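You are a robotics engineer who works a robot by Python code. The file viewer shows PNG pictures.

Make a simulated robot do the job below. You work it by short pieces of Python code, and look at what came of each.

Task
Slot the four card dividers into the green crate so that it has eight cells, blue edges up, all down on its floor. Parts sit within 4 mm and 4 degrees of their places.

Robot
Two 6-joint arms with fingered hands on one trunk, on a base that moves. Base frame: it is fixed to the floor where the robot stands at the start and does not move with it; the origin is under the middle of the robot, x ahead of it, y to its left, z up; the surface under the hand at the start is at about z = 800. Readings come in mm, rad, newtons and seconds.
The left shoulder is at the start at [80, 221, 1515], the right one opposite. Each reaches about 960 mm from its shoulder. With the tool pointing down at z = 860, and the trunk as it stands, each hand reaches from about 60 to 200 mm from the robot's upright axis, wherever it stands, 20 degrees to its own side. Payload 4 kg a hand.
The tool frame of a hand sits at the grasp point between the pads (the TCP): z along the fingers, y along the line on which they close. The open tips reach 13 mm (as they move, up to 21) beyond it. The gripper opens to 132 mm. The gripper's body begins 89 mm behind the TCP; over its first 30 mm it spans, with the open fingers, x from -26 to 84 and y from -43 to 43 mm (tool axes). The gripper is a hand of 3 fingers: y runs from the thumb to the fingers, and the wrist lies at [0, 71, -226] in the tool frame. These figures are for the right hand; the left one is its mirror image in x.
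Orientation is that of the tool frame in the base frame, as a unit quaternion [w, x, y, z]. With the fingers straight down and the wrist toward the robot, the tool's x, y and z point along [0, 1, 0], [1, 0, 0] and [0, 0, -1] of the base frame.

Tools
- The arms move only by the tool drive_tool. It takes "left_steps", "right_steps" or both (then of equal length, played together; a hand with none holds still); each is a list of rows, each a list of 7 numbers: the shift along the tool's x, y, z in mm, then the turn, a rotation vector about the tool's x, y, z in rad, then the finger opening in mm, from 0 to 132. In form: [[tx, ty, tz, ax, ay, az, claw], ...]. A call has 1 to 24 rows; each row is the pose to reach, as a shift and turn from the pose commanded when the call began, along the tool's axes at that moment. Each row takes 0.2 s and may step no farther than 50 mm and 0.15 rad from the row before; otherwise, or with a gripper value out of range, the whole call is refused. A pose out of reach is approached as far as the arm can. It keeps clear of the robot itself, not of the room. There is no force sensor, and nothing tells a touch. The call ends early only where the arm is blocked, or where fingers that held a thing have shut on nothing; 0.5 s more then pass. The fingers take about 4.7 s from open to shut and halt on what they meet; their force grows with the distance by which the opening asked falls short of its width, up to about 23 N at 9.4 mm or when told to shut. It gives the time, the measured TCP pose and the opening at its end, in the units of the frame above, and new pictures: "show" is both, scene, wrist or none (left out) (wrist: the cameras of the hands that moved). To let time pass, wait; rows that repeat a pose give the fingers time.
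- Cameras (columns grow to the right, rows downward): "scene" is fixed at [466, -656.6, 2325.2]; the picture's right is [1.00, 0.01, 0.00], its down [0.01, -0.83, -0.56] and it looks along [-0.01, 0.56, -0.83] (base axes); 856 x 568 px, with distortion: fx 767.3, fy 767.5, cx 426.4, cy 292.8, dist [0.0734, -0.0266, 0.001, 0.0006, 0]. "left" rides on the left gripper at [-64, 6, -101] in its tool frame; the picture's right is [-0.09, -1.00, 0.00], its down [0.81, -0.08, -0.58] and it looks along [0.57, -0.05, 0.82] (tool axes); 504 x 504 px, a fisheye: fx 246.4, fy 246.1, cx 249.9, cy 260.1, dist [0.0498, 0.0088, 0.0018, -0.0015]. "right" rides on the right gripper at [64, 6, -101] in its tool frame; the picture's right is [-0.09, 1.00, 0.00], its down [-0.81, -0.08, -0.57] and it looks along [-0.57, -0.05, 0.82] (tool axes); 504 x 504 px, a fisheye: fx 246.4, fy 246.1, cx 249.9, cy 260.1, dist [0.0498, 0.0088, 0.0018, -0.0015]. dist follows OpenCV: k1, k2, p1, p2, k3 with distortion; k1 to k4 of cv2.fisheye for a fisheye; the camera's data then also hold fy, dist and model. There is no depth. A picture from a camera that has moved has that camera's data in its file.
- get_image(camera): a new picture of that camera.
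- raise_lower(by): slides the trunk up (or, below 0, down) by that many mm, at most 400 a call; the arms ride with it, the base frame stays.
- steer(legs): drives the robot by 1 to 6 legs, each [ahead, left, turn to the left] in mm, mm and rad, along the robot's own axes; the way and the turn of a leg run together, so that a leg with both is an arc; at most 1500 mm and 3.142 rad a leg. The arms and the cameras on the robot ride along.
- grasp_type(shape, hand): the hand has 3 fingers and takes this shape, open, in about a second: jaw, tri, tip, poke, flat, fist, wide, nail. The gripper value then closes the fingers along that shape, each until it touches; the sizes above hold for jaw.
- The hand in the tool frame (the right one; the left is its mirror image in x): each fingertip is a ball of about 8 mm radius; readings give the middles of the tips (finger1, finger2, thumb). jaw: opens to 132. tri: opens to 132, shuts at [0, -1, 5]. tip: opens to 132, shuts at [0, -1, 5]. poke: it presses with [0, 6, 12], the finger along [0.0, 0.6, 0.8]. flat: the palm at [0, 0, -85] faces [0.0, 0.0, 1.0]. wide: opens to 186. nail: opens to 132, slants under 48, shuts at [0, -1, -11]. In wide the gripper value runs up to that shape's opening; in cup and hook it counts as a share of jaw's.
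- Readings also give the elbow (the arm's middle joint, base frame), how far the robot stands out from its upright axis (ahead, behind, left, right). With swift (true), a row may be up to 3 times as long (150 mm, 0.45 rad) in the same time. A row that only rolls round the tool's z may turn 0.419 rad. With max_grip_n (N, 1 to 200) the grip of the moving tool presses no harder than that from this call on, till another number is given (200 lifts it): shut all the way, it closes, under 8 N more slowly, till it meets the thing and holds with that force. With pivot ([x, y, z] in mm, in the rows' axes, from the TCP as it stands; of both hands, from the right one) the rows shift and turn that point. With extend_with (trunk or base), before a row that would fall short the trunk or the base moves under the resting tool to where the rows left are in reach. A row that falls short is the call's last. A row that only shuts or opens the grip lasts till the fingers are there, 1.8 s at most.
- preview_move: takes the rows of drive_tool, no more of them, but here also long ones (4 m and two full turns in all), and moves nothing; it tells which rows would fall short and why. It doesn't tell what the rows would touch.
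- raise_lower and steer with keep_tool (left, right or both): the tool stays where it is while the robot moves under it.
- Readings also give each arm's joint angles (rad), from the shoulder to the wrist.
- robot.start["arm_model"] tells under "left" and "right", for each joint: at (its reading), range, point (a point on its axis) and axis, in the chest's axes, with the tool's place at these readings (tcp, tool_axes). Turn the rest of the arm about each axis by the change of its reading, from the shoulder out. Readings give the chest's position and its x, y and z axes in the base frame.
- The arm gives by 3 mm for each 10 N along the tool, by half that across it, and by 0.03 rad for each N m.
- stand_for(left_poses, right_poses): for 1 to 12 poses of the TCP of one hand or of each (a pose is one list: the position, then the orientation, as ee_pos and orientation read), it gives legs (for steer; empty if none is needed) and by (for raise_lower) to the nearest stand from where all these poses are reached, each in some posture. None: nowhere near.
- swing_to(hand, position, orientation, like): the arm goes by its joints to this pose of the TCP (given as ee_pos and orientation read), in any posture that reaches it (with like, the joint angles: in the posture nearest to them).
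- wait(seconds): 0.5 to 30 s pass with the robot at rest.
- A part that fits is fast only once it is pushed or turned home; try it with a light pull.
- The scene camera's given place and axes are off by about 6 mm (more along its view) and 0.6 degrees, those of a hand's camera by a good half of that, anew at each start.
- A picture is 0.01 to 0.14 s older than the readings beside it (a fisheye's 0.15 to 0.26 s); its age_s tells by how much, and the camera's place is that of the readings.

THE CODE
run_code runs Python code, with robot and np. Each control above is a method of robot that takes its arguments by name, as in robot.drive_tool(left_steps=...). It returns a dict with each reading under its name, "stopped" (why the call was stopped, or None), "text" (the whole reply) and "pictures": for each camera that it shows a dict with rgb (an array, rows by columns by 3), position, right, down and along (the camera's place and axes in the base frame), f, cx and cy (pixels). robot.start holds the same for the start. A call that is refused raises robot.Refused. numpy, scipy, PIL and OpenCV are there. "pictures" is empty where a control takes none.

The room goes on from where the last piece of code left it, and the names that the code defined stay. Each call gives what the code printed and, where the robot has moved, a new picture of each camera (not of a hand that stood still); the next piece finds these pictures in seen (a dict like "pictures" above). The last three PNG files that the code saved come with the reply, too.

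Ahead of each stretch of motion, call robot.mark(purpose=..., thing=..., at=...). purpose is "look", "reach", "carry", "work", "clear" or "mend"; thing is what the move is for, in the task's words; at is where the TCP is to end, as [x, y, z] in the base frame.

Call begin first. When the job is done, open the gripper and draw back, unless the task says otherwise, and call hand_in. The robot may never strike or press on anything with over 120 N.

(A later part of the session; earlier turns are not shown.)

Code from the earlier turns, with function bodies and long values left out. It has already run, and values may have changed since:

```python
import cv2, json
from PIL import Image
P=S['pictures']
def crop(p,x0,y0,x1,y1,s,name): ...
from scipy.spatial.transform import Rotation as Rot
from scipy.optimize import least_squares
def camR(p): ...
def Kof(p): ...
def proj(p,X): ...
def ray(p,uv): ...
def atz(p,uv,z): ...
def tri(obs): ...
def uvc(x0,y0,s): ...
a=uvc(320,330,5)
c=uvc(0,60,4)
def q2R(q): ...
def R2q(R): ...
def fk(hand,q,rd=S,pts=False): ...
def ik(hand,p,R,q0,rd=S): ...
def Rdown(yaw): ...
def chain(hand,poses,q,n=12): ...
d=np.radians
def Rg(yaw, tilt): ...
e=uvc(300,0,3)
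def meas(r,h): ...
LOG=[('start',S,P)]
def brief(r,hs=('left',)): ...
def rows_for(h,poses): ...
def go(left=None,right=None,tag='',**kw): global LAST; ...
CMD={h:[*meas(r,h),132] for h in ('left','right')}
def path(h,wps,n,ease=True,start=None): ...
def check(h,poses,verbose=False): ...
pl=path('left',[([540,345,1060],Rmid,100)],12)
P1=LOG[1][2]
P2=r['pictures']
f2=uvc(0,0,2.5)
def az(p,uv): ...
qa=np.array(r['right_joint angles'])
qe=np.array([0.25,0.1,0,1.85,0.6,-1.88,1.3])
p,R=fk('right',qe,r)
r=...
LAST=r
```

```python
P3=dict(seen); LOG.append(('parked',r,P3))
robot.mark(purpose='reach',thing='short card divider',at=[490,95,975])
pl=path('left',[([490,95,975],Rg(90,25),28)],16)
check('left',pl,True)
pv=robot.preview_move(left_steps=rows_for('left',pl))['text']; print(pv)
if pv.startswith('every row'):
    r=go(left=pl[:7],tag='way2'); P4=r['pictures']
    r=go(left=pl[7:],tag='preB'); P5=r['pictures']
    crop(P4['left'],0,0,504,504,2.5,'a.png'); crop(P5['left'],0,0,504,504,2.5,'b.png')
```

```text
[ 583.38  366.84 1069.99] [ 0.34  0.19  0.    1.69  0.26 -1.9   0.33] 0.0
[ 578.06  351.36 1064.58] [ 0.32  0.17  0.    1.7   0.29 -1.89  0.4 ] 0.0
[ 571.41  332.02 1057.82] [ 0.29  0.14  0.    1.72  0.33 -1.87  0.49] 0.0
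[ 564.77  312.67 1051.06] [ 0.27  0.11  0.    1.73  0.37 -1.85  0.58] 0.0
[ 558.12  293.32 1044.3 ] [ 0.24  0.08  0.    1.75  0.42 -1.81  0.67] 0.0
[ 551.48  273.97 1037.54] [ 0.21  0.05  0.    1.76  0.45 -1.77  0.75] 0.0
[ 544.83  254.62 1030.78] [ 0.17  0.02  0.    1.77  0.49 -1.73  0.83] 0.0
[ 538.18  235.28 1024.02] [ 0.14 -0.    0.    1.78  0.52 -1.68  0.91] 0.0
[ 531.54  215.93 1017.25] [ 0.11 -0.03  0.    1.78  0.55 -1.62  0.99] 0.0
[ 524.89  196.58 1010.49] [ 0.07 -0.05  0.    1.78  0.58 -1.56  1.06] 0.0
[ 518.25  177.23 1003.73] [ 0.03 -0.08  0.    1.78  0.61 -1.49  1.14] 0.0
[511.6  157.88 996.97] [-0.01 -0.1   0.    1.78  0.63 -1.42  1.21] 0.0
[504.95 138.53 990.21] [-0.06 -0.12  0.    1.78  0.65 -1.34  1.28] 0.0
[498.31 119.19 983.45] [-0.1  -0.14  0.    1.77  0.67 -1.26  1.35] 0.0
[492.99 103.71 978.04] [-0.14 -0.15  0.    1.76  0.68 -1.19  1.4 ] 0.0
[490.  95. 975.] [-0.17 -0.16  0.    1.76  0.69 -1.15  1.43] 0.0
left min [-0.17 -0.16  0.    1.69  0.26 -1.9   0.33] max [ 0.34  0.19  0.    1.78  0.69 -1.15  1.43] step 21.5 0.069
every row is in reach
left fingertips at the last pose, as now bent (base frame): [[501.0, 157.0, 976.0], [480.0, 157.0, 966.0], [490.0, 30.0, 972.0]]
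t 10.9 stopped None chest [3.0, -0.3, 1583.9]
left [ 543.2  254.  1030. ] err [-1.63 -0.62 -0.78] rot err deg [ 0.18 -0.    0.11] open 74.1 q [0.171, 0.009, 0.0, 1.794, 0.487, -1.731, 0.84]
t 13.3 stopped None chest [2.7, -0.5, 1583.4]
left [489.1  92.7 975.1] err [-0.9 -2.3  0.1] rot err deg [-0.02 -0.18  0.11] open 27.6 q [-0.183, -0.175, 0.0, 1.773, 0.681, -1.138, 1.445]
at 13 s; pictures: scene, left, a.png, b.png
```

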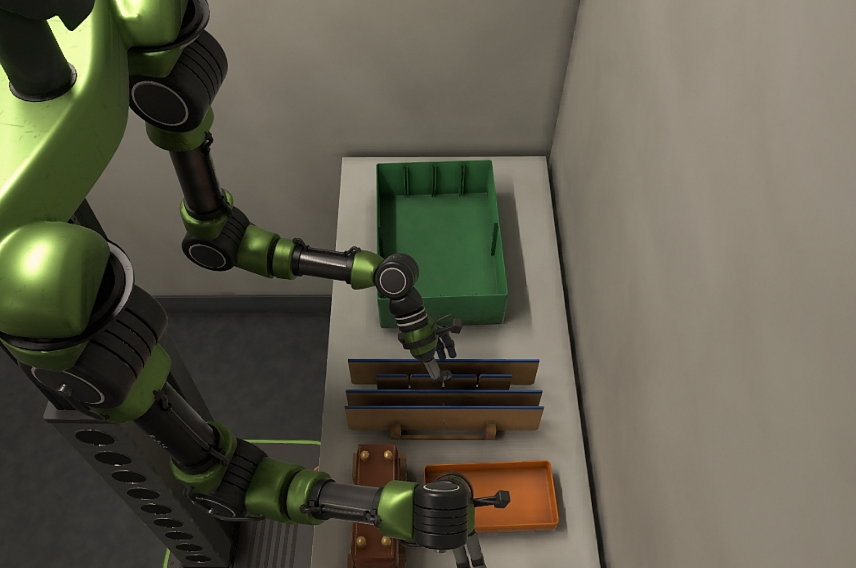

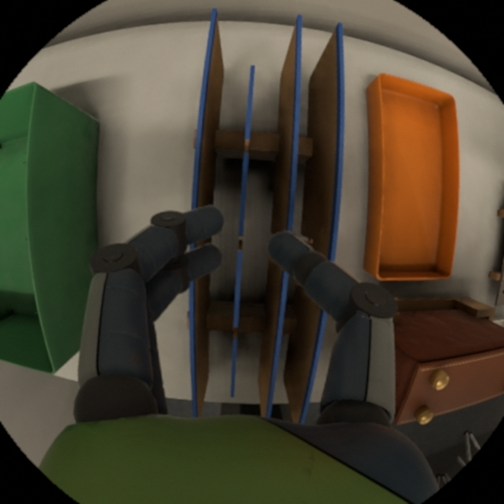

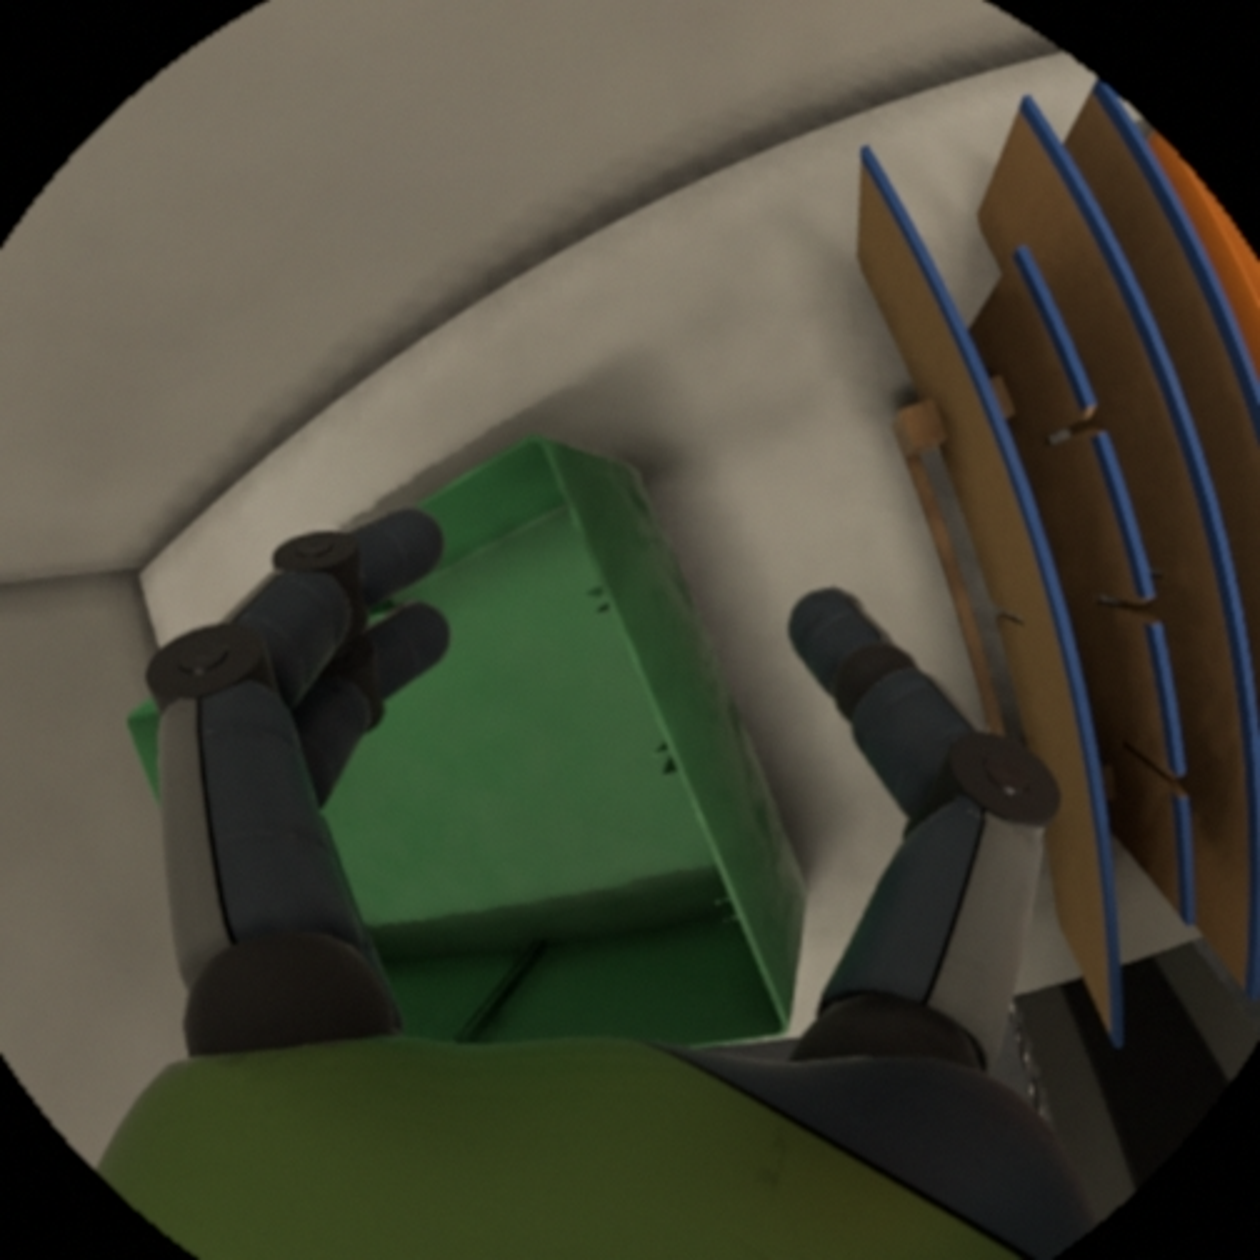

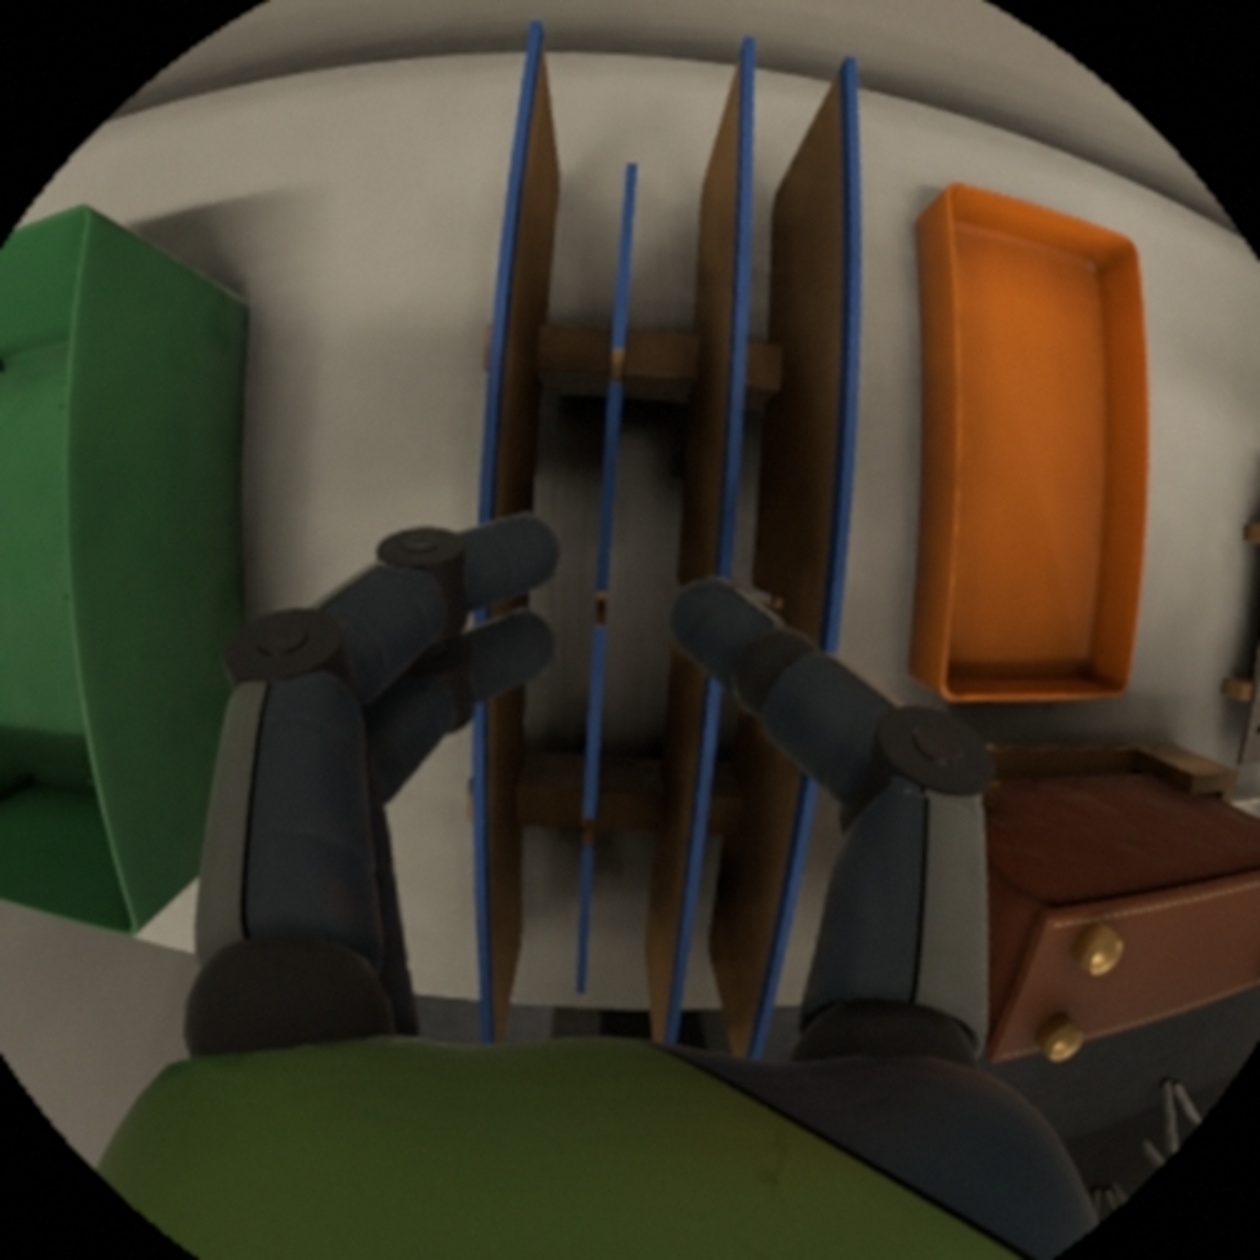

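```python
from scipy.ndimage import map_coordinates
VIEWS={'s5':('scene',P5['scene']),'s3':('scene',P3['scene']),'l0':('left',P['left']),'l1':('left',P1['left']),'l2':('left',P2['left']),'l4':('left',P4['left']),'l5':('left',P5['left']),'r0':('right',P['right']),'r1':('right',P1['right']),'r2':('right',P2['right']),'r3':('right',P3['right'])}
PAR={'scene':np.zeros(6),'left':np.zeros(6),'right':np.zeros(6),
 'crate':np.array([476,485,d(3.0),143.,204,925,800]),   # cx cy yaw a b ztop zbot
 'A':np.array([489,130,0.01]),'B':np.array([489,94,0.01]),'C':np.array([489,57,.01]),'D':np.array([489,21,.01]),
 'card':np.array([199.,138.,915.])} # half long, half short, band-centre z
for k in VIEWS: PAR['v'+k]=np.zeros(6)
def corr(p,m,v=np.zeros(6)):
    R=camR(p); e=m+v; R2=Rot.from_rotvec(e[3:]).as_matrix().T@R
    q=dict(p); q['position']=np.asarray(p['position'],float)+R.T@e[:3]; q['right'],q['down'],q['along']=R2; return q
def cam(k,par=None):
    par=par or PAR; n,p=VIEWS[k]; return corr(p,par[n],par['v'+k])
def crate_pt(par,u,v,z,key='crate'):
    c=par[key]; cs,sn=np.cos(c[2]),np.sin(c[2]); u,v,z=np.broadcast_arrays(u,v,z)
    return np.stack([c[0]+cs*u-sn*v,c[1]+sn*u+cs*v,z],-1).astype(float)
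def card_pt(par,n,s,dz=0):
    c=par[n]; s=np.asarray(s,float); L=par['card'][1 if n=='B' else 0]
    return np.stack([c[0]+np.cos(c[2])*s*L,c[1]+np.sin(c[2])*s*L,par['card'][2]+dz+0*s],-1)
def feat(par,f,s):
    if f in 'ABCD': return card_pt(par,f,s)
    c=par['crate']; z=c[5] if f[0]=='t' else c[6]; s=np.asarray(s,float)
    if f[1]=='x': return crate_pt(par,(1 if f[2]=='+' else -1)*c[3],s*c[4],z)
    return crate_pt(par,s*c[3],(1 if f[2]=='+' else -1)*c[4],z)
g7=uvc(365,150,7)
PTS=[('l5','A',1,f2(536,22)),('l5','B',1,f2(632,164)),('l5','C',1,f2(749,39)),('l5','D',1,f2(849,59)),('l5','B',-1,f2(581,993)),('l5','B',0,f2(601,609)),
('l4','A',1,f2(866,148)),('l4','B',1,f2(1021,250)),('l4','C',1,f2(1026,98)),('l4','D',1,f2(1100,85)),('l4','A',-1,f2(1118,1046)),('l4','B',-1,f2(1189,922)),('l4','B',0,f2(1151,610)),
('r0','A',1,c(1296,190)),('r0','B',1,c(1018,377)),('r0','C',1,c(1293,511)),('r0','D',1,c(1288,648)),('r0','C',-1,c(24,708)),('r0','D',-1,c(75,792)),('r0','B',-1,c(73,579)),
('s3','A',1,a(1096,153)),('s3','B',1,a(959,230)),('s3','C',1,a(1112,307)),('s3','D',1,a(1119,388)),('s3','C',-1,a(129,304)),('s3','D',-1,a(123,386)),
('s3','ty+',-.99,g7(80,98)),('s3','ty+',.99,g7(886,70)),('s3','ty-',-.99,g7(89,1046)),('s3','ty-',.99,g7(997,1012)),('s3','by-',-.99,g7(112,1246)),('s3','by-',.99,g7(965,1212)),
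('l2','ty-',.99,f2(903,354)),('l2','ty+',.99,f2(452,810)),('l4','ty-',.99,f2(540,435)),('l4','ty+',.99,f2(127,718)),('l4','by-',.99,f2(640,470)),('l4','ty-',-.99,f2(787,1034)),('l4','by-',-.99,f2(804,893)),
('l5','ty-',.99,f2(86,205)),('l5','by-',.99,f2(247,307)),('l5','ty-',-.99,f2(134,932)),('l0','ty+',-.99,e(543,1224))]
LINES=[]
def solve(keys,res_fn,loss='soft_l1'):
    sz=[len(PAR[k]) for k in keys]; x0=np.concatenate([PAR[k] for k in keys])
    def un(x):
        par=dict(PAR); i=0
        for k,n in zip(keys,sz): par[k]=x[i:i+n]; i+=n
        return par
    o=least_squares(lambda x:res_fn(un(x)),x0,x_scale='jac',loss=loss,f_scale=2.,max_nfev=25)
    PAR.update(un(o.x))
    try: sd=un(np.sqrt(np.diag(np.linalg.inv(o.jac.T@o.jac))))
    except Exception: sd=None
    return o,sd
def priors(par):
    out=[par['scene']/np.array([5,5,9,.008,.008,.008]),par['left']/np.array([2.5,2.5,3,.005,.005,.005]),par['right']/np.array([2.5,2.5,3,.005,.005,.005])]
    for k,(n,p) in VIEWS.items(): out.append(par['v'+k]/(np.array([.3,.3,.3,.0012,.0012,.0012])*(.02 if n=='scene' else 1)))
    return out
def res1(par):
    C={k:cam(k,par) for k in VIEWS}; out=priors(par)
    for k,f,s,uv in PTS: out.append((proj(C[k],feat(par,f,s))[0]-uv)/(0.5 if f in 'ABCD' else 1.0))
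    for k,f,s,uv,nn in LINES: out.append(((proj(C[k],feat(par,f,s))-uv)*nn).sum(1)/(0.2*np.sqrt(max(len(s)/3,1))))
    return np.concatenate(out)
o,sd=solve(list(PAR),res1)
for k in PAR:
    if k[0]!='v': print(k,np.round(PAR[k],4).tolist(),np.round(sd[k],4).tolist())
for k,f,s,uv in PTS: print(k,f,s,proj(cam(k),feat(PAR,f,s))[0]-uv,end='; ')
```

```text
scene [-0.3726, -4.6225, -1.4883, 0.002, -0.0027, -0.005] [4.4028, 4.7073, 7.5441, 0.003, 0.0028, 0.0032]
left [0.8223, -1.5935, -4.9964, -0.0034, 0.0006, -0.0011] [1.1572, 1.7684, 2.1804, 0.0022, 0.0028, 0.0025]
right [1.6493, -3.6271, -3.9164, -0.0007, 0.0035, -0.0029] [1.5965, 1.8206, 1.902, 0.0046, 0.0036, 0.003]
crate [470.122, 492.4555, 0.0619, 143.9068, 201.899, 922.2757, 796.7936] [2.0255, 2.9483, 0.0032, 1.0557, 1.4971, 3.1688, 4.2284]
A [485.9351, 133.5861, 0.0171] [1.7255, 1.4121, 0.0033]
B [486.2967, 97.3139, 0.0182] [1.68, 1.3307, 0.0031]
C [487.3092, 61.3997, 0.0185] [1.7216, 1.3937, 0.0034]
D [487.514, 25.6009, 0.0187] [1.7372, 1.4494, 0.0036]
card [200.6828, 140.545, 917.8108] [1.225, 0.9407, 3.0579]
l5 A 1 [ 0.26 -0.17]; l5 B 1 [0.02 0.16]; l5 C 1 [-0.12  0.07]; l5 D 1 [-0.19  0.44]; l5 B -1 [-0.39 -0.06]; l5 B 0 [-0.15 -0.21]; l4 A 1 [-0.02  0.27]; l4 B 1 [ 0.33 -0.22]; l4 C 1 [0.11 0.47]; l4 D 1 [-0.21 -1.  ]; l4 A -1 [-0.18 -0.75]; l4 B -1 [0.33 0.53]; l4 B 0 [0.58 0.02]; r0 A 1 [-0.45 -0.11]; r0 B 1 [ 0.06 -0.35]; r0 C 1 [0.42 0.09]; r0 D 1 [-0.   0.2]; r0 C -1 [ 0.01 -0.17]; r0 D -1 [-0.52  0.38]; r0 B -1 [ 0.61 -0.01]; s3 A 1 [ 0.37 -0.14]; s3 B 1 [-0.12 -0.33]; s3 C 1 [0.13 0.08]; s3 D 1 [ 0.03 -0.08]; s3 C -1 [-0.09  0.22]; s3 D -1 [-0.24 -0.11]; s3 ty+ -0.99 [0.62 0.13]; s3 ty+ 0.99 [-0.55  0.62]; s3 ty- -0.99 [ 0.42 -0.68]; s3 ty- 0.99 [-0.33 -0.26]; s3 by- -0.99 [-0.09  0.54]; s3 by- 0.99 [-0.41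  1.12]; l2 ty- 0.99 [-0.59  0.5 ]; l2 ty+ 0.99 [ 0.6  -0.72]; l4 ty- 0.99 [0.46 0.42]; l4 ty+ 0.99 [-0.94  0.8 ]; l4 by- 0.99 [-1.84 -0.44]; l4 ty- -0.99 [ 0.39 -0.84]; l4 by- -0.99 [0.77 0.57]; l5 ty- 0.99 [0.16 0.04]; l5 by- 0.99 [ 0.75 -0.66]; l5 ty- -0.99 [-0.68  1.09]; l0 ty+ -0.99 [-0.55 -0.07];
at 13 s; pictures: none, as the robot has not moved
```

```python
def prof(img,uv,nn,ts):
    tt=np.array([-nn[1],nn[0]]); out=0
    for o_ in (-1,0,1):
        X=uv[None]+ts[:,None]*nn[None]+o_*tt[None]
        out=out+np.stack([map_coordinates(img[...,ch],[X[:,1],X[:,0]],order=1,mode='nearest') for ch in range(3)],-1)
    return out/3
def isgreen(c): return c[1]>1.3*c[0] and c[1]>1.25*c[2] and c[2]>.7*c[0] and c[1]>15
def isgrey(c): return c.min()>45 and c.max()<1.32*c.min() and c[1]<1.09*c[0]
def cross(ts,y,lev):
    i=np.where((y[:-1]-lev)*(y[1:]-lev)<=0)[0]
    if len(i)==0: return None
    t=ts[i]+(lev-y[i])/(y[i+1]-y[i]+1e-9)*(ts[1]-ts[0]); return t
def inimg(p,uv,m=8):
    H,W=p['rgb'].shape[:2]
    return m<uv[0]<W-m and m<uv[1]<H-m and (p['model']!='fisheye' or np.hypot(uv[0]-p['cx'],uv[1]-p['cy'])<283)
def crate_edges(k,par=None,tol=2.5):
    par=par or PAR; p=cam(k,par); img=np.asarray(p['rgb'],float); out=[]
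    for f in ['tx+','tx-','ty+','ty-','by-']:
        S_,U,N=[],[],[]
        for s in np.linspace(-.9,.9,31):
            uv,u2=proj(p,feat(par,f,np.array([s,s+.01]))); t=u2-uv; t/=np.linalg.norm(t); nn=np.array([-t[1],t[0]])
            if not inimg(p,uv): continue
            if p['model']=='fisheye' and uv[1]>410: continue
            ts=np.arange(-4,4.01,.25); pr=prof(img,uv,nn,ts)
            if isgreen(pr[-1]) and isgrey(pr[0]): nn=-nn; pr=pr[::-1]
            elif not(isgreen(pr[0]) and isgrey(pr[-1])): continue
            y=pr[:,0]+pr[:,2]
            if y[-1]-y[0]<50: continue
            t=cross(ts,y,(y[0]+y[-1])/2)
            if t is None or abs(t[-1])>tol: continue
            uv=uv+t[-1]*nn; ts=np.arange(-1.75,1.76,.25); pr=prof(img,uv,nn,ts); y=pr[:,0]+pr[:,2]; t=cross(ts,y,(y[0]+y[-1])/2)
            if t is None: continue
            S_.append(s); U.append(uv+t[-1]*nn); N.append(nn)
        if len(S_)>2: out.append((k,f,np.array(S_),np.array(U),np.array(N)))
    return out
def blue_center(img,uv,nn,w=7,tol=3.5):
    ts=np.arange(-w,w+.01,.25); pr=prof(img,uv,nn,ts); y=pr[:,2]-pr[:,0]
    if y.max()<35 or y[0]>3 or y[-1]>3: return None
    i=y.argmax(); a_=cross(ts[:i+1],y[:i+1],(y[i]+y[0])/2); b_=cross(ts[i:],y[i:],(y[i]+y[-1])/2)
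    if a_ is None or b_ is None: return None
    t=(a_[0]+b_[-1])/2
    return (t,b_[-1]-a_[0]) if abs(t)<tol else None
def card_edges(k,names='ABCD'):
    p=cam(k); img=np.asarray(p['rgb'],float); out=[]
    for f in names:
        S_,U,N=[],[],[]
        for s in np.linspace(-.94,.94,40):
            if f=='B' and min(abs(s),abs(abs(s)-.5))<.07: continue
            uv,u2=proj(p,feat(PAR,f,np.array([s,s+.01]))); t=u2-uv; t/=np.linalg.norm(t); nn=np.array([-t[1],t[0]])
            if not inimg(p,uv): continue
            o_=blue_center(img,uv,nn,7 if k[0]!='s' else 5)
            if o_: S_.append(s); U.append(uv+o_[0]*nn); N.append(nn)
        if len(S_)>2: out.append((k,f,np.array(S_),np.array(U),np.array(N)))
    return out
def blue_end(img,uv,t):
    ts=np.arange(-4,4.01,.25); pr=prof(img,uv,t,ts); y=pr[:,2]-pr[:,0]
    if y[0]<25 or y[-1]>3: return None
    x=cross(ts,y,(y[:5].mean()+y[-3:].mean())/2)
    return None if x is None else uv+x[-1]*t
def card_ends(k,names='ABCD'):
    p=cam(k); img=np.asarray(p['rgb'],float); out=[]
    for f in names:
        for s in (-1,1):
            uv,u2=proj(p,feat(PAR,f,np.array([s,s*1.01]))); t=u2-uv; t/=np.linalg.norm(t)
            if not inimg(p,uv,5) or (k[0]!='s' and uv[1]>412 and uv[0]<430): continue
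            o_=blue_end(img,uv,t)
            if o_ is not None: out.append((k,f,s,o_,t))
    return out
TIPS=[('l5',[0,-22.7,3.7],f2(707,618)),('l5',[-12,21.9,5],f2(521,549)),('l5',[12,21.9,5],f2(523,645))]
def toolcam(par,h='left'):
    p=VIEWS['l5'][1]; q=dict(p); q['position']=CAMT[0]; q['right'],q['down'],q['along']=CAMT[1]; return corr(q,par[h])
_t=[];_R=[]
for tag,rr,pp in LOG:
    if 'left' in pp and tag not in('parked',):
        p_,R_=meas(rr,'left'); _t.append(R_.T@(pp['left']['position']-p_)); _R.append(camR(pp['left'])@R_)
print(np.array(_t)); CAMT=(np.mean(_t,0),Rot.from_matrix(np.array(_R)).mean().as_matrix()); print(np.round(CAMT[1],4).tolist())
def res2(par):
    C={k:cam(k,par) for k in VIEWS}; out=priors(par); out.append([(par['crate'][6]-800)/4])
    for k,f,s,uv,t in ENDS: out.append([(proj(C[k],feat(par,f,s))[0]-uv)@t/.5])
    for k,f,s,uv,nn in LINES: out.append(((proj(C[k],feat(par,f,s))-uv)*nn).sum(1)/((0.3 if f[0]!='b' else .6)*np.sqrt(max(len(s)/3,1))))
    tc=toolcam(par)
    for k,X,uv in TIPS: out.append((proj(tc,X)[0]-uv)/2.0)
    return np.concatenate(out)
for it in range(2):
    LINES=[];ENDS=[]
    for k in VIEWS:
        LINES+=crate_edges(k)+(card_edges(k) if k!='s5' else []); ENDS+=card_ends(k) if k!='s5' else []
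    o,sd=solve(list(PAR),res2)
for k in PAR:
    if k[0]!='v': print(k,np.round(PAR[k],4).tolist(),np.round(sd[k],4).tolist())
for k,f,s,uv,nn in LINES:
    rr=((proj(cam(k),feat(PAR,f,s))-uv)*nn).sum(1); print(k,f,len(s),'%.2f %.2f'%(rr.mean(),rr.std()),end='; ')
print(); print([proj(toolcam(PAR),X)[0]-uv for k,X,uv in TIPS])
print([(k,f,s,round((proj(cam(k),feat(PAR,f,s))[0]-uv)@t,1)) for k,f,s,uv,t in ENDS])
tc=toolcam(PAR)
for n,u,x in [('f distal joint',(420,548),-20),('f mid joint',(285,645),-21),('thumb joint',(935,748),-10),('thumb joint2',(775,668),0)]:
    v=ray(tc,f2(*u)); o_=tc['position']; print(n,o_+v*(x-o_[0])/v[0])
```

```text
[[ -64.95    5.83 -101.6 ]
 [ -62.65    5.73 -100.77]
 [ -63.79    7.3  -102.57]
 [ -64.13    6.9  -102.14]
 [ -63.77    6.12 -101.29]]
[[-0.0925, -0.9957, 0.0002], [0.8149, -0.0759, -0.5746], [0.5721, -0.053, 0.8185]]
scene [1.3339, -5.4486, -24.5325, 0.0023, -0.004, -0.004] [3.9179, 4.453, 5.2832, 0.0025, 0.0022, 0.0021]
left [1.3557, -0.1023, -7.3705, -0.0039, -0.0018, 0.0015] [0.642, 0.6216, 1.2717, 0.0019, 0.0017, 0.0016]
right [3.1453, -1.0841, -5.4672, 0.0042, 0.0039, -0.0015] [0.9691, 1.1789, 1.078, 0.0022, 0.0021, 0.002]
crate [469.2228, 497.8862, 0.0582, 145.6057, 208.0295, 920.4241, 798.2338] [0.9327, 1.6652, 0.002, 0.6467, 1.113, 1.9614, 2.0836]
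A [483.6304, 133.3654, 0.0163] [0.6835, 0.7078, 0.002]
B [484.4851, 97.0191, 0.0158] [0.6437, 0.6799, 0.0021]
C [484.6491, 60.5782, 0.0161] [0.6953, 0.6769, 0.0021]
D [485.3871, 24.3597, 0.0159] [0.6704, 0.6862, 0.0022]
card [205.4339, 143.4712, 916.448] [0.6463, 0.5565, 1.7363]
s5 tx+ 11 0.10 0.74; s5 tx- 18 -0.00 0.14; s5 ty+ 31 -0.03 0.10; s5 by- 12 0.14 0.11; s3 tx+ 8 0.31 0.76; s3 tx- 17 0.09 0.13; s3 ty+ 4 0.04 0.07; s3 by- 26 0.28 0.11; s3 A 27 -0.07 0.05; s3 B 13 -0.03 0.04; s3 C 23 0.10 0.06; s3 D 28 -0.07 0.07; l0 tx+ 6 -0.01 1.13; l0 ty+ 18 0.11 0.23; l1 tx+ 8 -0.08 0.93; l1 ty+ 19 -0.06 0.15; l2 tx+ 10 0.15 0.44; l2 ty+ 23 -0.08 0.06; l2 ty- 19 -0.04 0.86; l4 tx+ 4 -0.02 0.18; l4 ty+ 5 0.04 0.07; l4 A 31 0.12 0.14; l4 B 31 -0.04 0.10; l4 C 23 0.02 0.10; l4 D 7 -0.06 0.03; l5 tx- 5 -0.06 0.09; l5 by- 9 -0.06 0.13; l5 A 28 -0.18 0.10; l5 B 19 0.11 0.07; l5 C 26 0.01 0.13; l5 D 30 -0.00 0.10; r0 A 32 -0.04 0.07; r0 B 32 -0.12 0.10; r0 C 38 -0.02 0.15; r0 D 36 0.13 0.13; r1 by- 3 -0.44 0.44; r1 A 31 0.22 0.08; r1 B 27 0.03 0.10; r1 C 35 -0.08 0.10; r1 D 32 -0.01 0.07; r2 C 23 -0.04 0.14; r2 D 31 0.05 0.07; r3 C 3 0.10 0.05; r3 D 14 -0.08 0.07; 
[array([8.11, 0.69]), array([-0.22,  0.47]), array([-0.95,  0.53])]
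[('s3', 'A', 1, np.float64(0.1)), ('s3', 'B', 1, np.float64(-0.3)), ('s3', 'C', 1, np.float64(-0.1)), ('s3', 'D', 1, np.float64(0.0)), ('l4', 'A', -1, np.float64(-0.1)), ('l4', 'A', 1, np.float64(0.5)), ('l4', 'B', -1, np.float64(0.2)), ('l4', 'B', 1, np.float64(0.2)), ('l4', 'C', 1, np.float64(0.5)), ('l5', 'A', 1, np.float64(-0.2)), ('l5', 'B', 1, np.float64(-0.2)), ('l5', 'C', 1, np.float64(-0.6)), ('l5', 'D', 1, np.float64(-0.3)), ('r0', 'A', 1, np.float64(-0.2)), ('r0', 'B', -1, np.float64(-0.3)), ('r0', 'B', 1, np.float64(0.1)), ('r0', 'C', 1, np.float64(-0.1)), ('r0', 'D', -1, np.float64(0.6)), ('r0', 'D', 1, np.float64(0.2)), ('r1', 'A', -1, np.float64(-0.0)), ('r1', 'A', 1, np.float64(-0.1)), ('r1', 'B', 1, np.float64(0.0)), ('r1', 'C', -1, np.float64(-0.1)), ('r1', 'C', 1, np.float64(0.1)), ('r1', 'D', -1, np.float64(0.0)), ('r1', 'D', 1, np.float64(0.2)), ('r3', 'D', -1, np.float64(-0.2))]
f distal joint [-20.    37.32 -12.51]
f mid joint [-21.    47.43 -45.12]
thumb joint [-10.   -47.78 -44.77]
thumb joint2 [  0.   -30.08 -12.8 ]
at 13 s; pictures: none, as the robot has not moved
```

```python
print(LAST['left_fingertips'])
for tag,rr,pp in LOG:
    for h in ('left','right'):
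      if h in pp:
        p_,R_=meas(rr,h); print(tag,h,p_,pp[h]['position'],R_.T@(pp[h]['position']-p_),np.degrees(Rot.from_matrix(camR(pp[h])@R_@CAMT[1].T).as_rotvec()) if h=='left' else '')
g=robot.get_image(camera='left'); print(g.keys(),{a_:b_ for a_,b_ in g['pictures']['left'].items() if a_!='rgb'}); print({a_:b_ for a_,b_ in seen['left'].items() if a_!='rgb'}); print({a_:b_ for a_,b_ in P5['left'].items() if a_!='rgb'})
print(g['text'])
crop(g['pictures']['left'],170,180,330,300,8,'a.png')
```

```text
[[-12.6, 22.5, 5.3], [11.9, 21.7, 5.0], [-0.4, -23.2, 3.9]]
start left [ 688.8  443.5 1031.4] [ 650.9  362.7 1112.7] [ -64.95    5.83 -101.6 ] [-0.06  0.02  0.02]
start right [ 619.8   71.5 1029.8] [ 624.4  135.3 1131.4] [  63.8     4.31 -101.61] 
raised left [ 689.8  443.7 1102.1] [ 652.1  365.3 1183. ] [ -62.65    5.73 -100.77] [-0.01 -0.02  0.04]
raised right [ 619.5   71.1 1099.6] [ 624.5  137.3 1200.2] [  65.92    4.43 -100.81] 
way1 left [ 584.5  374.2 1074.1] [ 563.4  308.2 1173.3] [ -63.79    7.3  -102.57] [ 0.05  0.06 -0.01]
way1 right [ 651.  -157.8 1068.5] [ 691.   -98.7 1165.5] [  64.58    5.42 -101.5 ] 
parked left [ 583.8  372.6 1075.1] [ 562.8  307.1 1172.1] [ -63.14    6.44 -100.56] [ 0.15  0.02 -0.  ]
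parked right [ 528.6 -284.2 1079.5] [ 562.6 -265.7 1192.1] [  63.86    5.55 -100.34] 
way2 left [ 543.2  254.  1030. ] [ 544.6  213.5 1143.8] [ -64.13    6.9  -102.14] [-0.02 -0.12  0.02]
preB left [489.1  92.7 975.1] [ 503.7   98.9 1093.9] [ -63.77    6.12 -101.29] [ 0.03  0.06 -0.08]
dict_keys(['stopped', 'text', 'taken', 'pictures']) {'position': array([ 503.7,   98.9, 1093.9]), 'right': array([ 0.08, -1.  ,  0.04]), 'down': array([-0.98, -0.08,  0.17]), 'along': array([-0.17, -0.05, -0.98]), 'f': 246.4, 'cx': 249.9, 'cy': 260.1, 'fy': 246.1, 'dist': array([ 0.05,  0.01,  0.  , -0.  ]), 'model': 'fisheye', 'age_s': 0.226}
{'position': array([ 503.7,   98.9, 1093.9]), 'right': array([ 0.08, -1.  ,  0.04]), 'down': array([-0.98, -0.08,  0.17]), 'along': array([-0.17, -0.05, -0.98]), 'f': 246.4, 'cx': 249.9, 'cy': 260.1, 'fy': 246.1, 'dist': array([ 0.05,  0.01,  0.  , -0.  ]), 'model': 'fisheye', 'age_s': 0.226}
{'position': array([ 503.7,   98.9, 1093.9]), 'right': array([ 0.08, -1.  ,  0.04]), 'down': array([-0.98, -0.08,  0.17]), 'along': array([-0.17, -0.05, -0.98]), 'f': 246.4, 'cx': 249.9, 'cy': 260.1, 'fy': 246.1, 'dist': array([ 0.05,  0.01,  0.  , -0.  ]), 'model': 'fisheye', 'age_s': 0.226}
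taken
at 13 s; pictures: a.png
```

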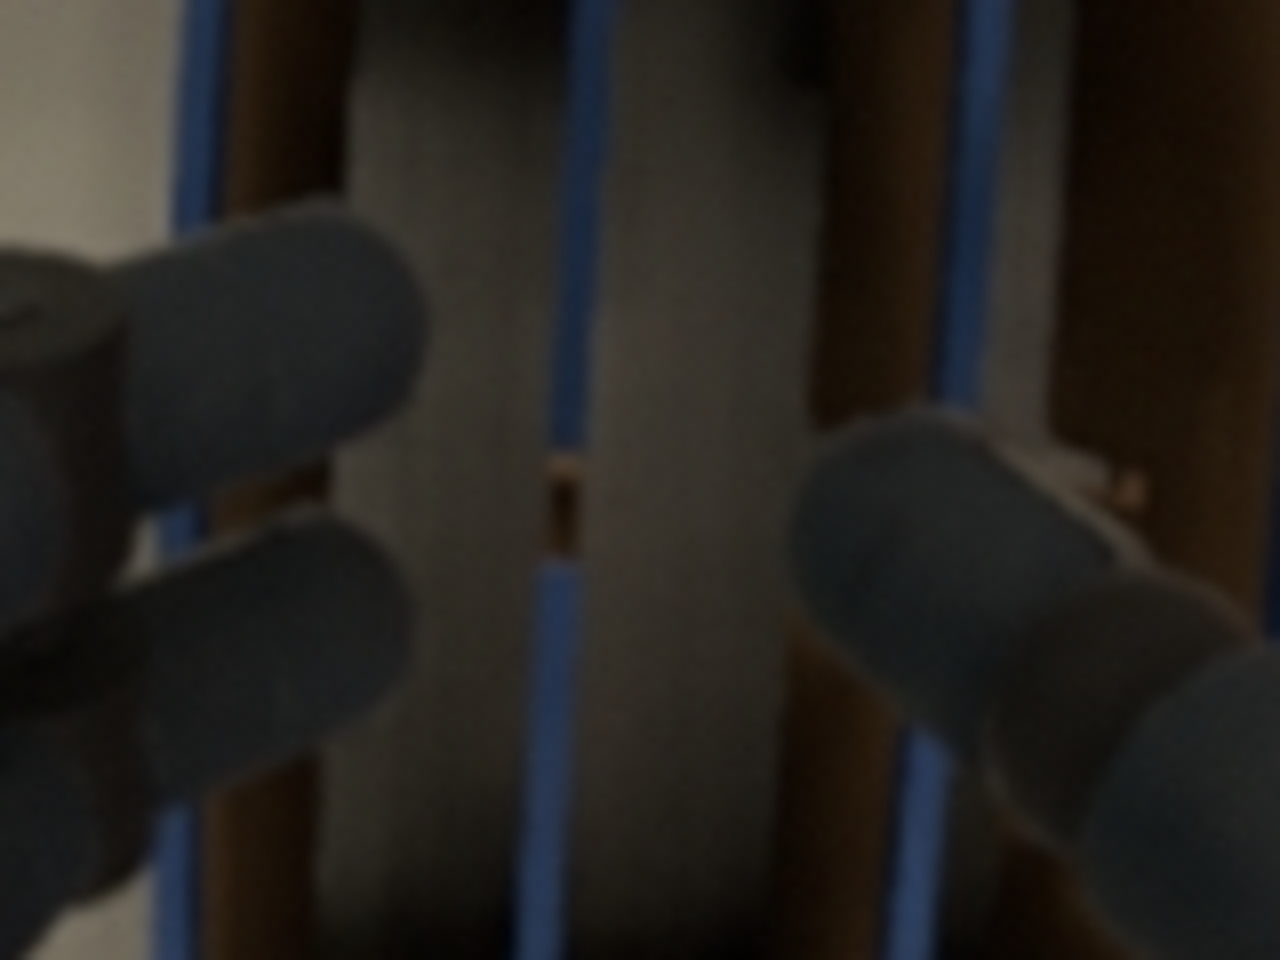

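```python
TN={'left':np.array([-63.8,6.1,-101.3]),'right':np.array([64.2,5.5,-101.1])}
CAMT=(TN['left'],CAMT[1])
def fused(rr,pp,h):
    p_,R_=meas(rr,h); q=dict(pp[h]); q['position']=.4*np.asarray(pp[h]['position'])+.6*(p_+R_@TN[h]); return q
LG={t:(rr,pp) for t,rr,pp in LOG}
for k,t in dict(l0='start',l1='raised',l2='way1',l4='way2',l5='preB',r0='start',r1='raised',r2='way1',r3='parked').items():
    h=VIEWS[k][0]; VIEWS[k]=(h,fused(*LG[t],h))
def priors(par):
    out=[par['scene']/np.array([4,4,7,.008,.008,.008]),par['left']/np.array([2.2,2.2,3.5,.005,.005,.005]),par['right']/np.array([2.2,2.2,3.5,.005,.005,.005])]
    for k,(n,p) in VIEWS.items(): out.append(par['v'+k]/(np.array([.6,.6,.6,.0015,.0015,.0015])*(.02 if n=='scene' else 1)))
    return out
PAR['fs']=np.zeros(3)
def cam(k,par=None):
    par=par or PAR; n,p=VIEWS[k]; q=corr(p,par[n],par['v'+k]); s=1+par['fs'][['scene','left','right'].index(n)]; q['f']=p['f']*s; q['fy']=p['fy']*s; return q
def prune():
    global LINES
    new=[]
    for k,f,s,uv,nn in LINES:
        rr=((proj(cam(k),feat(PAR,f,s))-uv)*nn).sum(1)
        if rr.std()<.3: new.append((k,f,s,uv,nn))
    LINES=new
prune()
def res2(par):
    C={k:cam(k,par) for k in VIEWS}; out=priors(par); out.append([(par['crate'][6]-800)/4]); out.append(par['fs']/FSIG)
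    for k,f,s,uv,t in ENDS: out.append([(proj(C[k],feat(par,f,s))[0]-uv)@t/.6])
    for k,f,s,uv,nn in LINES: out.append(((proj(C[k],feat(par,f,s))-uv)*nn).sum(1)/((0.3 if f[0]!='b' else .6)*np.sqrt(max(len(s)/3,1))))
    tc=toolcam(par); rr=[proj(tc,X)[0]-uv for k,X,uv in TIPS]; out.append((rr[0]*.5+rr[1]*.25+rr[2]*.25)/2.5)
    return np.concatenate(out)
for FSIG in (.02,.002):
    o,sd=solve(list(PAR),res2); print('cost',o.cost)
    for k in PAR:
        if k[0]!='v': print(k,np.round(PAR[k],4).tolist(),np.round(sd[k],4).tolist())
for k in PAR:
    if k[0]=='v': print(k,PAR[k][:3],PAR[k][3:]*1000)
```

```text
cost 18.365282548869043
scene [-0.3441, -2.0787, -1.5486, 0.0036, -0.0036, -0.0047] [3.5423, 3.7849, 6.8545, 0.0022, 0.0023, 0.0029]
left [1.8354, -0.1328, -4.0429, -0.0052, -0.0036, -0.0007] [1.0489, 0.9895, 2.2173, 0.0022, 0.0021, 0.0024]
right [1.8359, -3.0074, -3.651, 0.0042, 0.0048, -0.0029] [1.3504, 1.7299, 2.1182, 0.003, 0.0034, 0.0027]
crate [468.2964, 496.9719, 0.0599, 145.5392, 208.88, 919.6506, 799.9843] [1.5717, 2.5581, 0.0031, 1.303, 2.7491, 3.3212, 3.9856]
A [483.4603, 133.395, 0.0182] [0.9614, 1.0865, 0.0028]
B [484.2796, 97.0749, 0.0179] [0.9191, 1.0603, 0.0029]
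C [484.6147, 60.6967, 0.018] [0.9428, 1.0633, 0.0029]
D [485.3341, 24.5395, 0.0177] [0.9111, 1.0755, 0.003]
card [204.9441, 143.1537, 914.0584] [0.8941, 0.7405, 2.6021]
fs [-0.0125, -0.0041, 0.001] [0.0057, 0.0038, 0.0055]
cost 20.8269566939952
scene [0.0283, -0.5002, -12.0212, 0.0047, -0.0033, -0.0048] [3.5365, 3.5464, 6.3304, 0.0021, 0.0023, 0.0029]
left [1.6615, 0.0413, -5.8704, -0.0045, -0.0038, -0.0008] [1.0656, 0.9955, 2.072, 0.0022, 0.0021, 0.0024]
right [1.451, -2.622, -4.3889, 0.0043, 0.0048, -0.0028] [1.2469, 1.7029, 1.7417, 0.003, 0.0026, 0.0026]
crate [468.8953, 495.1944, 0.0603, 144.3442, 206.2381, 922.2923, 799.9281] [1.5166, 2.3993, 0.003, 1.1402, 2.4243, 3.0179, 3.9888]
A [483.5145, 133.608, 0.0181] [0.9557, 1.0914, 0.0027]
B [484.3588, 97.3841, 0.0176] [0.9129, 1.0628, 0.0029]
C [484.6376, 61.091, 0.0178] [0.9399, 1.0622, 0.0029]
D [485.3342, 25.0165, 0.0176] [0.908, 1.0713, 0.003]
card [204.5089, 142.8464, 915.5867] [0.8701, 0.7193, 2.5458]
fs [-0.0013, -0.0009, 0.0001] [0.0021, 0.0018, 0.0019]
vs5 [-0.  0.  0.] [-0. -0.  0.]
vs3 [ 0. -0. -0.] [ 0.  0. -0.]
vl0 [-0.14  0.33 -0.09] [-0.8  -0.25  0.38]
vl1 [ 0.13 -0.34  0.04] [ 0.75  0.2  -0.79]
vl2 [ 0.18 -0.12  0.08] [ 0.39  0.56 -0.05]
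vl4 [ 0.11 -0.24 -0.77] [ 0.22 -0.19 -0.62]
vl5 [-0.48  0.36  0.52] [-0.96 -0.91  1.01]
vr0 [-0.03  0.18 -0.38] [-0.47 -0.39 -0.5 ]
vr1 [ 0.21 -0.28  0.29] [0.31 0.71 0.23]
vr2 [-0.04 -0.01 -0.1 ] [ 0.15 -0.17 -0.08]
vr3 [-0.03 -0.07  0.07] [0.36 0.26 0.1 ]
at 13 s; pictures: none, as the robot has not moved
```

```python
def Rg2(yaw,tilt,pitch=0): return Rdown(d(yaw))@Rot.from_rotvec([0,-d(tilt),0]).as_matrix()@Rot.from_rotvec([-d(pitch),0,0]).as_matrix()
off=meas(LAST,'left')[0]-fk('left',LAST['left_joint angles'],LAST)[0]; print(off)
for tl in (0,8,12,16,20):
  for pt in (0,3):
    print(tl,pt,[ik('left',np.array([468.5-bx,496-by,z]),Rg2(93.5,tl,pt),[.8,.25,0,1.6,.8,-2,1.1],LAST)[0][5].round(3) for bx,by,z in [(0,0,1040),(0,0,1025),(0,100,1040),(0,160,1040),(-80,0,1040)]])
tc=toolcam(PAR); im=cv2.resize(np.asarray(P5['left']['rgb']).astype(np.uint8),None,fx=4,fy=4,interpolation=cv2.INTER_CUBIC)
im=(255*(im/255.)**.6).astype(np.uint8)
def dot(im,uv,s,col=(255,0,0),rad=2):
    for u in np.atleast_2d(uv): cv2.circle(im,(int(round((u[0]+.5)*s-.5)),int(round((u[1]+.5)*s-.5))),rad,col,-1)
def sph(im,p,C,rad,s,col):
    v=np.array(C)-p['position']; v/=np.linalg.norm(v); e1=np.cross(v,[0,1,0]); e1/=np.linalg.norm(e1); e2=np.cross(v,e1)
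    t=np.linspace(0,2*np.pi,40); dot(im,proj(p,np.array(C)+rad*(np.cos(t)[:,None]*e1+np.sin(t)[:,None]*e2)),s,col,1)
for x in (-12,12):
    sph(im,tc,[x,22,5],8,4,(255,0,0)); sph(im,tc,[x,37,-12.5],9,4,(255,255,0)); sph(im,tc,[x,47.5,-45],10,4,(0,255,0))
sph(im,tc,[0,-23,3.8],9,4,(255,0,0)); sph(im,tc,[0,-32,-13],10,4,(255,255,0)); sph(im,tc,[0,-47.5,-45],11,4,(0,255,0))
Image.fromarray(im[720:1720,260:1660]).save('a.png')
crop(P5['scene'],390,310,480,400,12,'b.png')
```

```text
[ 4.91  1.14 -0.7 ]
0 0 [np.float64(-2.108), np.float64(-2.073), np.float64(-2.068), np.float64(-2.011), np.float64(-1.955)]
0 3 [np.float64(-2.092), np.float64(-2.056), np.float64(-2.052), np.float64(-1.998), np.float64(-1.945)]
8 0 [np.float64(-2.059), np.float64(-2.025), np.float64(-2.0), np.float64(-1.933), np.float64(-1.921)]
8 3 [np.float64(-2.037), np.float64(-2.003), np.float64(-1.978), np.float64(-1.914), np.float64(-1.904)]
12 0 [np.float64(-2.031), np.float64(-1.999), np.float64(-1.963), np.float64(-1.891), np.float64(-1.898)]
12 3 [np.float64(-2.006), np.float64(-1.973), np.float64(-1.938), np.float64(-1.867), np.float64(-1.878)]
16 0 [np.float64(-2.002), np.float64(-1.97), np.float64(-1.925), np.float64(-1.847), np.float64(-1.872)]
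16 3 [np.float64(-1.974), np.float64(-1.941), np.float64(-1.897), np.float64(-1.819), np.float64(-1.848)]
20 0 [np.float64(-1.972), np.float64(-1.941), np.float64(-1.886), np.float64(-1.802), np.float64(-1.843)]
20 3 [np.float64(-1.941), np.float64(-1.909), np.float64(-1.854), np.float64(-1.77), np.float64(-1.816)]
at 13 s; pictures: a.png, b.png
```

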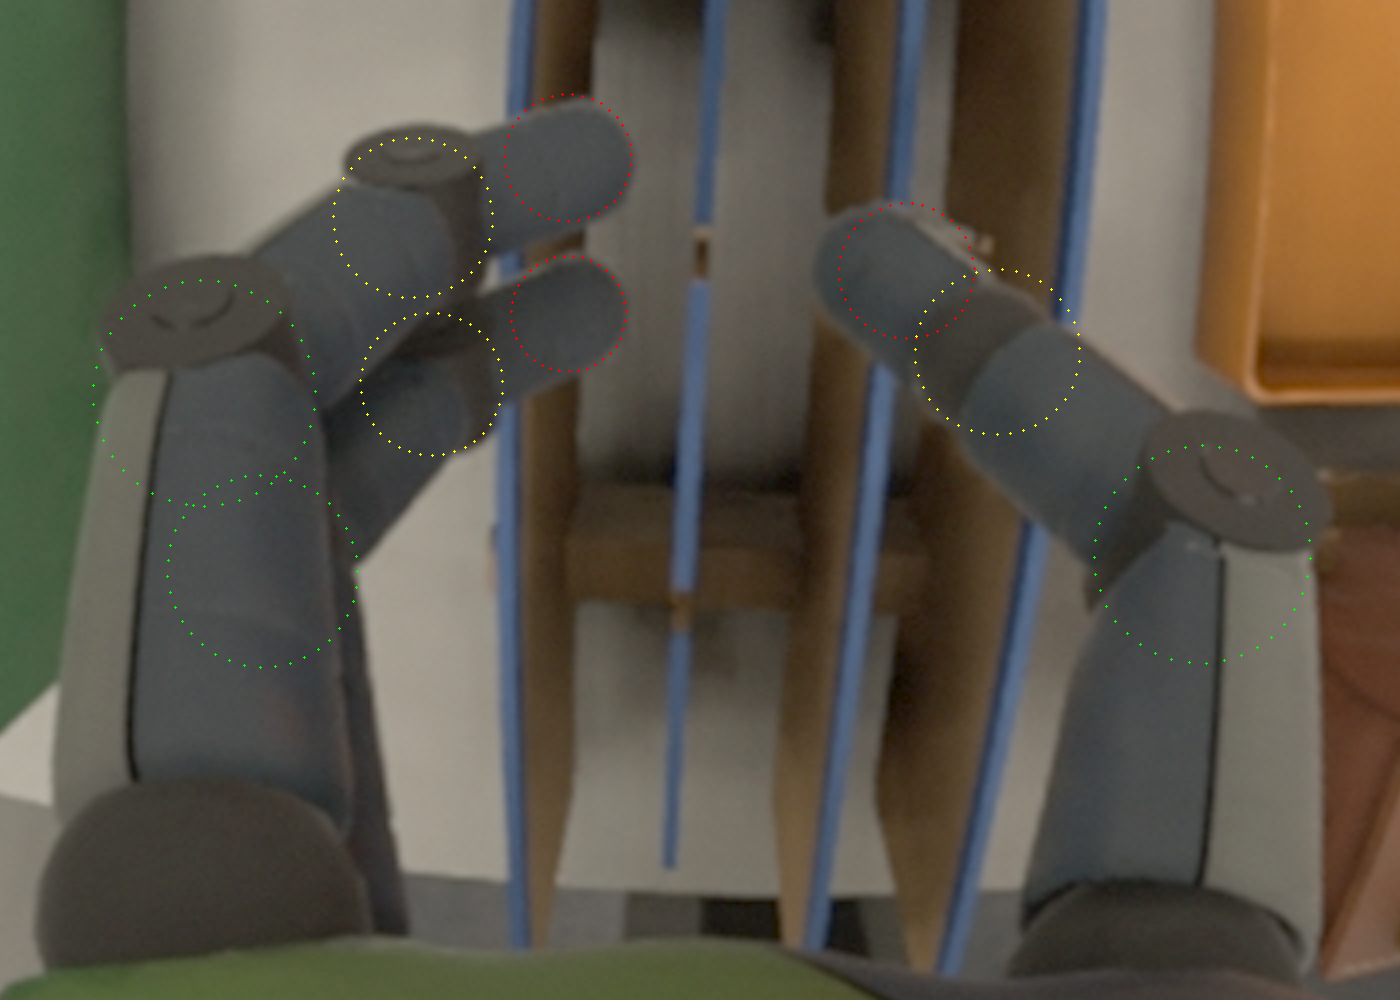

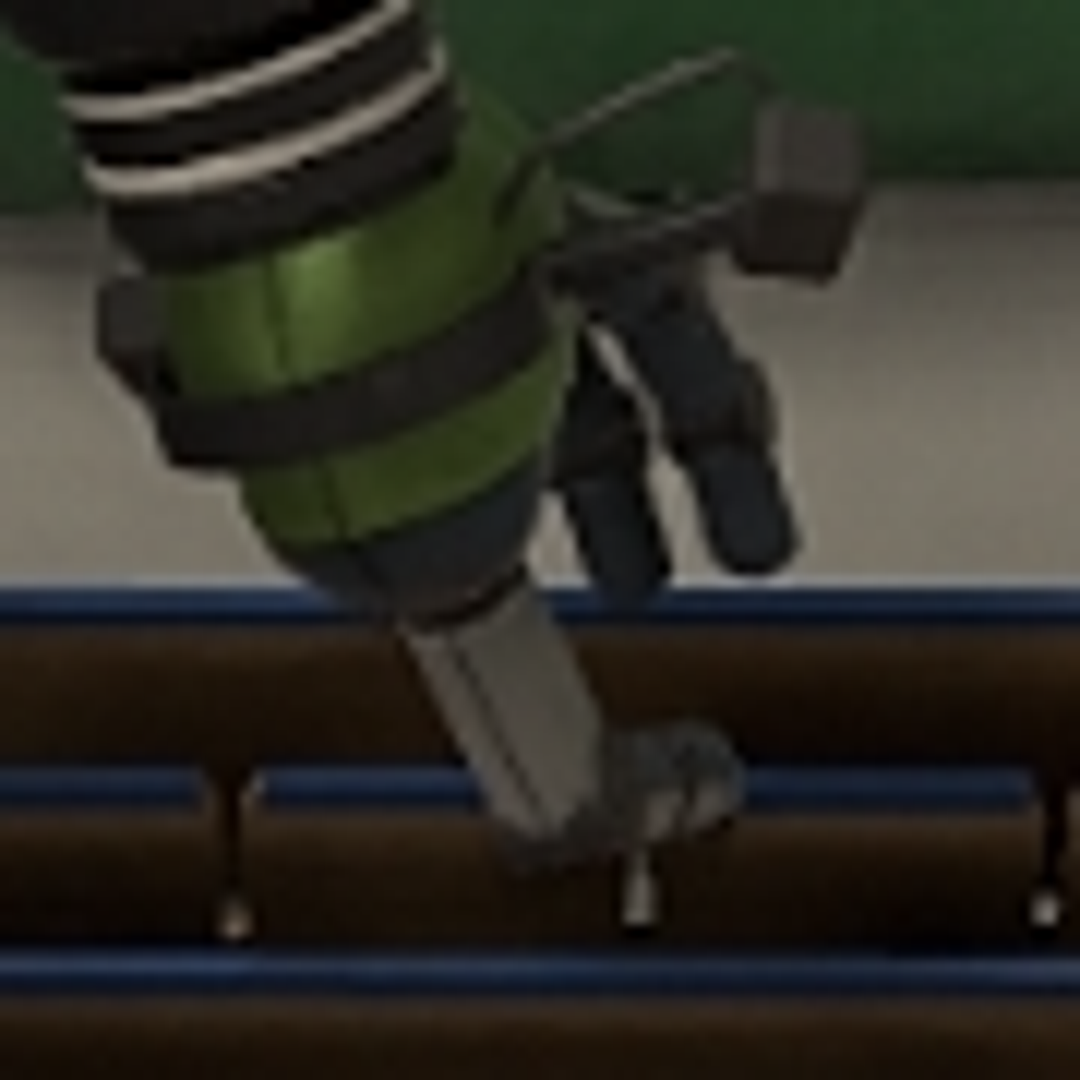

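```python
ims=[]
for t in ('start','way1','way2','preB'):
    rr,pp=LG[t]; im=cv2.resize(np.asarray(pp['left']['rgb']).astype(np.uint8),None,fx=6,fy=6,interpolation=cv2.INTER_CUBIC); im=(255*(im/255.)**.6).astype(np.uint8)
    y=rr['left_opening']/2+8.1; print(y,rr['left_fingertips'])
    for x in (-12,12): sph(im,tc,[x,y,5],8,6,(255,0,0))
    u=proj(tc,[0,y,5])[0]; x0=int(u[0]-28)*6; y0=int(u[1]-45)*6; ims.append(im[y0:y0+540,x0:x0+336])
Image.fromarray(np.hstack(ims)).save('a.png')
for z in (1040,1050,1060):
    tgt=np.array([468.5+45,496+2.7,z]); print(ik('left',tgt-off,Rg2(93.5,8,2),[.8,.25,0,1.6,.8,-2,1.1],LAST)[0])
    print(robot.preview_move(left_steps=rows_for('left',[([529,98,1050],Rg2(91,8),10),(tgt,Rg2(93.5,8,2),10),(tgt-[0,0,z-905],Rg2(93.5,8,2),10)]))['text'])
```

```text
74.05 [[-12.4, 73.6, 5.1], [11.6, 74.0, 4.8], [0.0, -74.7, 3.7]]
63.15 [[-11.4, 62.9, 4.8], [11.8, 63.8, 4.8], [-0.1, -64.3, 3.7]]
45.15 [[-12.0, 44.3, 4.2], [12.0, 45.4, 5.3], [0.6, -45.9, 4.1]]
21.9 [[-12.6, 22.5, 5.3], [11.9, 21.7, 5.0], [-0.4, -23.2, 3.9]]
[ 0.71  0.39  0.    1.33  0.65 -1.98  1.06]
every row is in reach
left fingertips at the last pose, as now bent (base frame): [[523.0, 520.0, 903.0], [499.0, 519.0, 900.0], [514.0, 475.0, 901.0]]
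[ 0.71  0.39  0.    1.36  0.66 -2.    1.08]
every row is in reach
left fingertips at the last pose, as now bent (base frame): [[523.0, 520.0, 903.0], [499.0, 519.0, 900.0], [514.0, 475.0, 901.0]]
[ 0.71  0.39  0.    1.38  0.67 -2.03  1.1 ]
left hand would fall short: row 2 (row 2: joint 5 at its end (1 is at the shoulder); short by 22.0 mm and 0.0 rad; another posture of the arm reaches the last pose; with extend_with the robot looks for a place from which the rows are in reach)
left fingertips at the last pose, as now bent (base frame): [[523.0, 520.0, 903.0], [499.0, 519.0, 900.0], [514.0, 475.0, 901.0]]
at 13 s; pictures: scene, a.png
```

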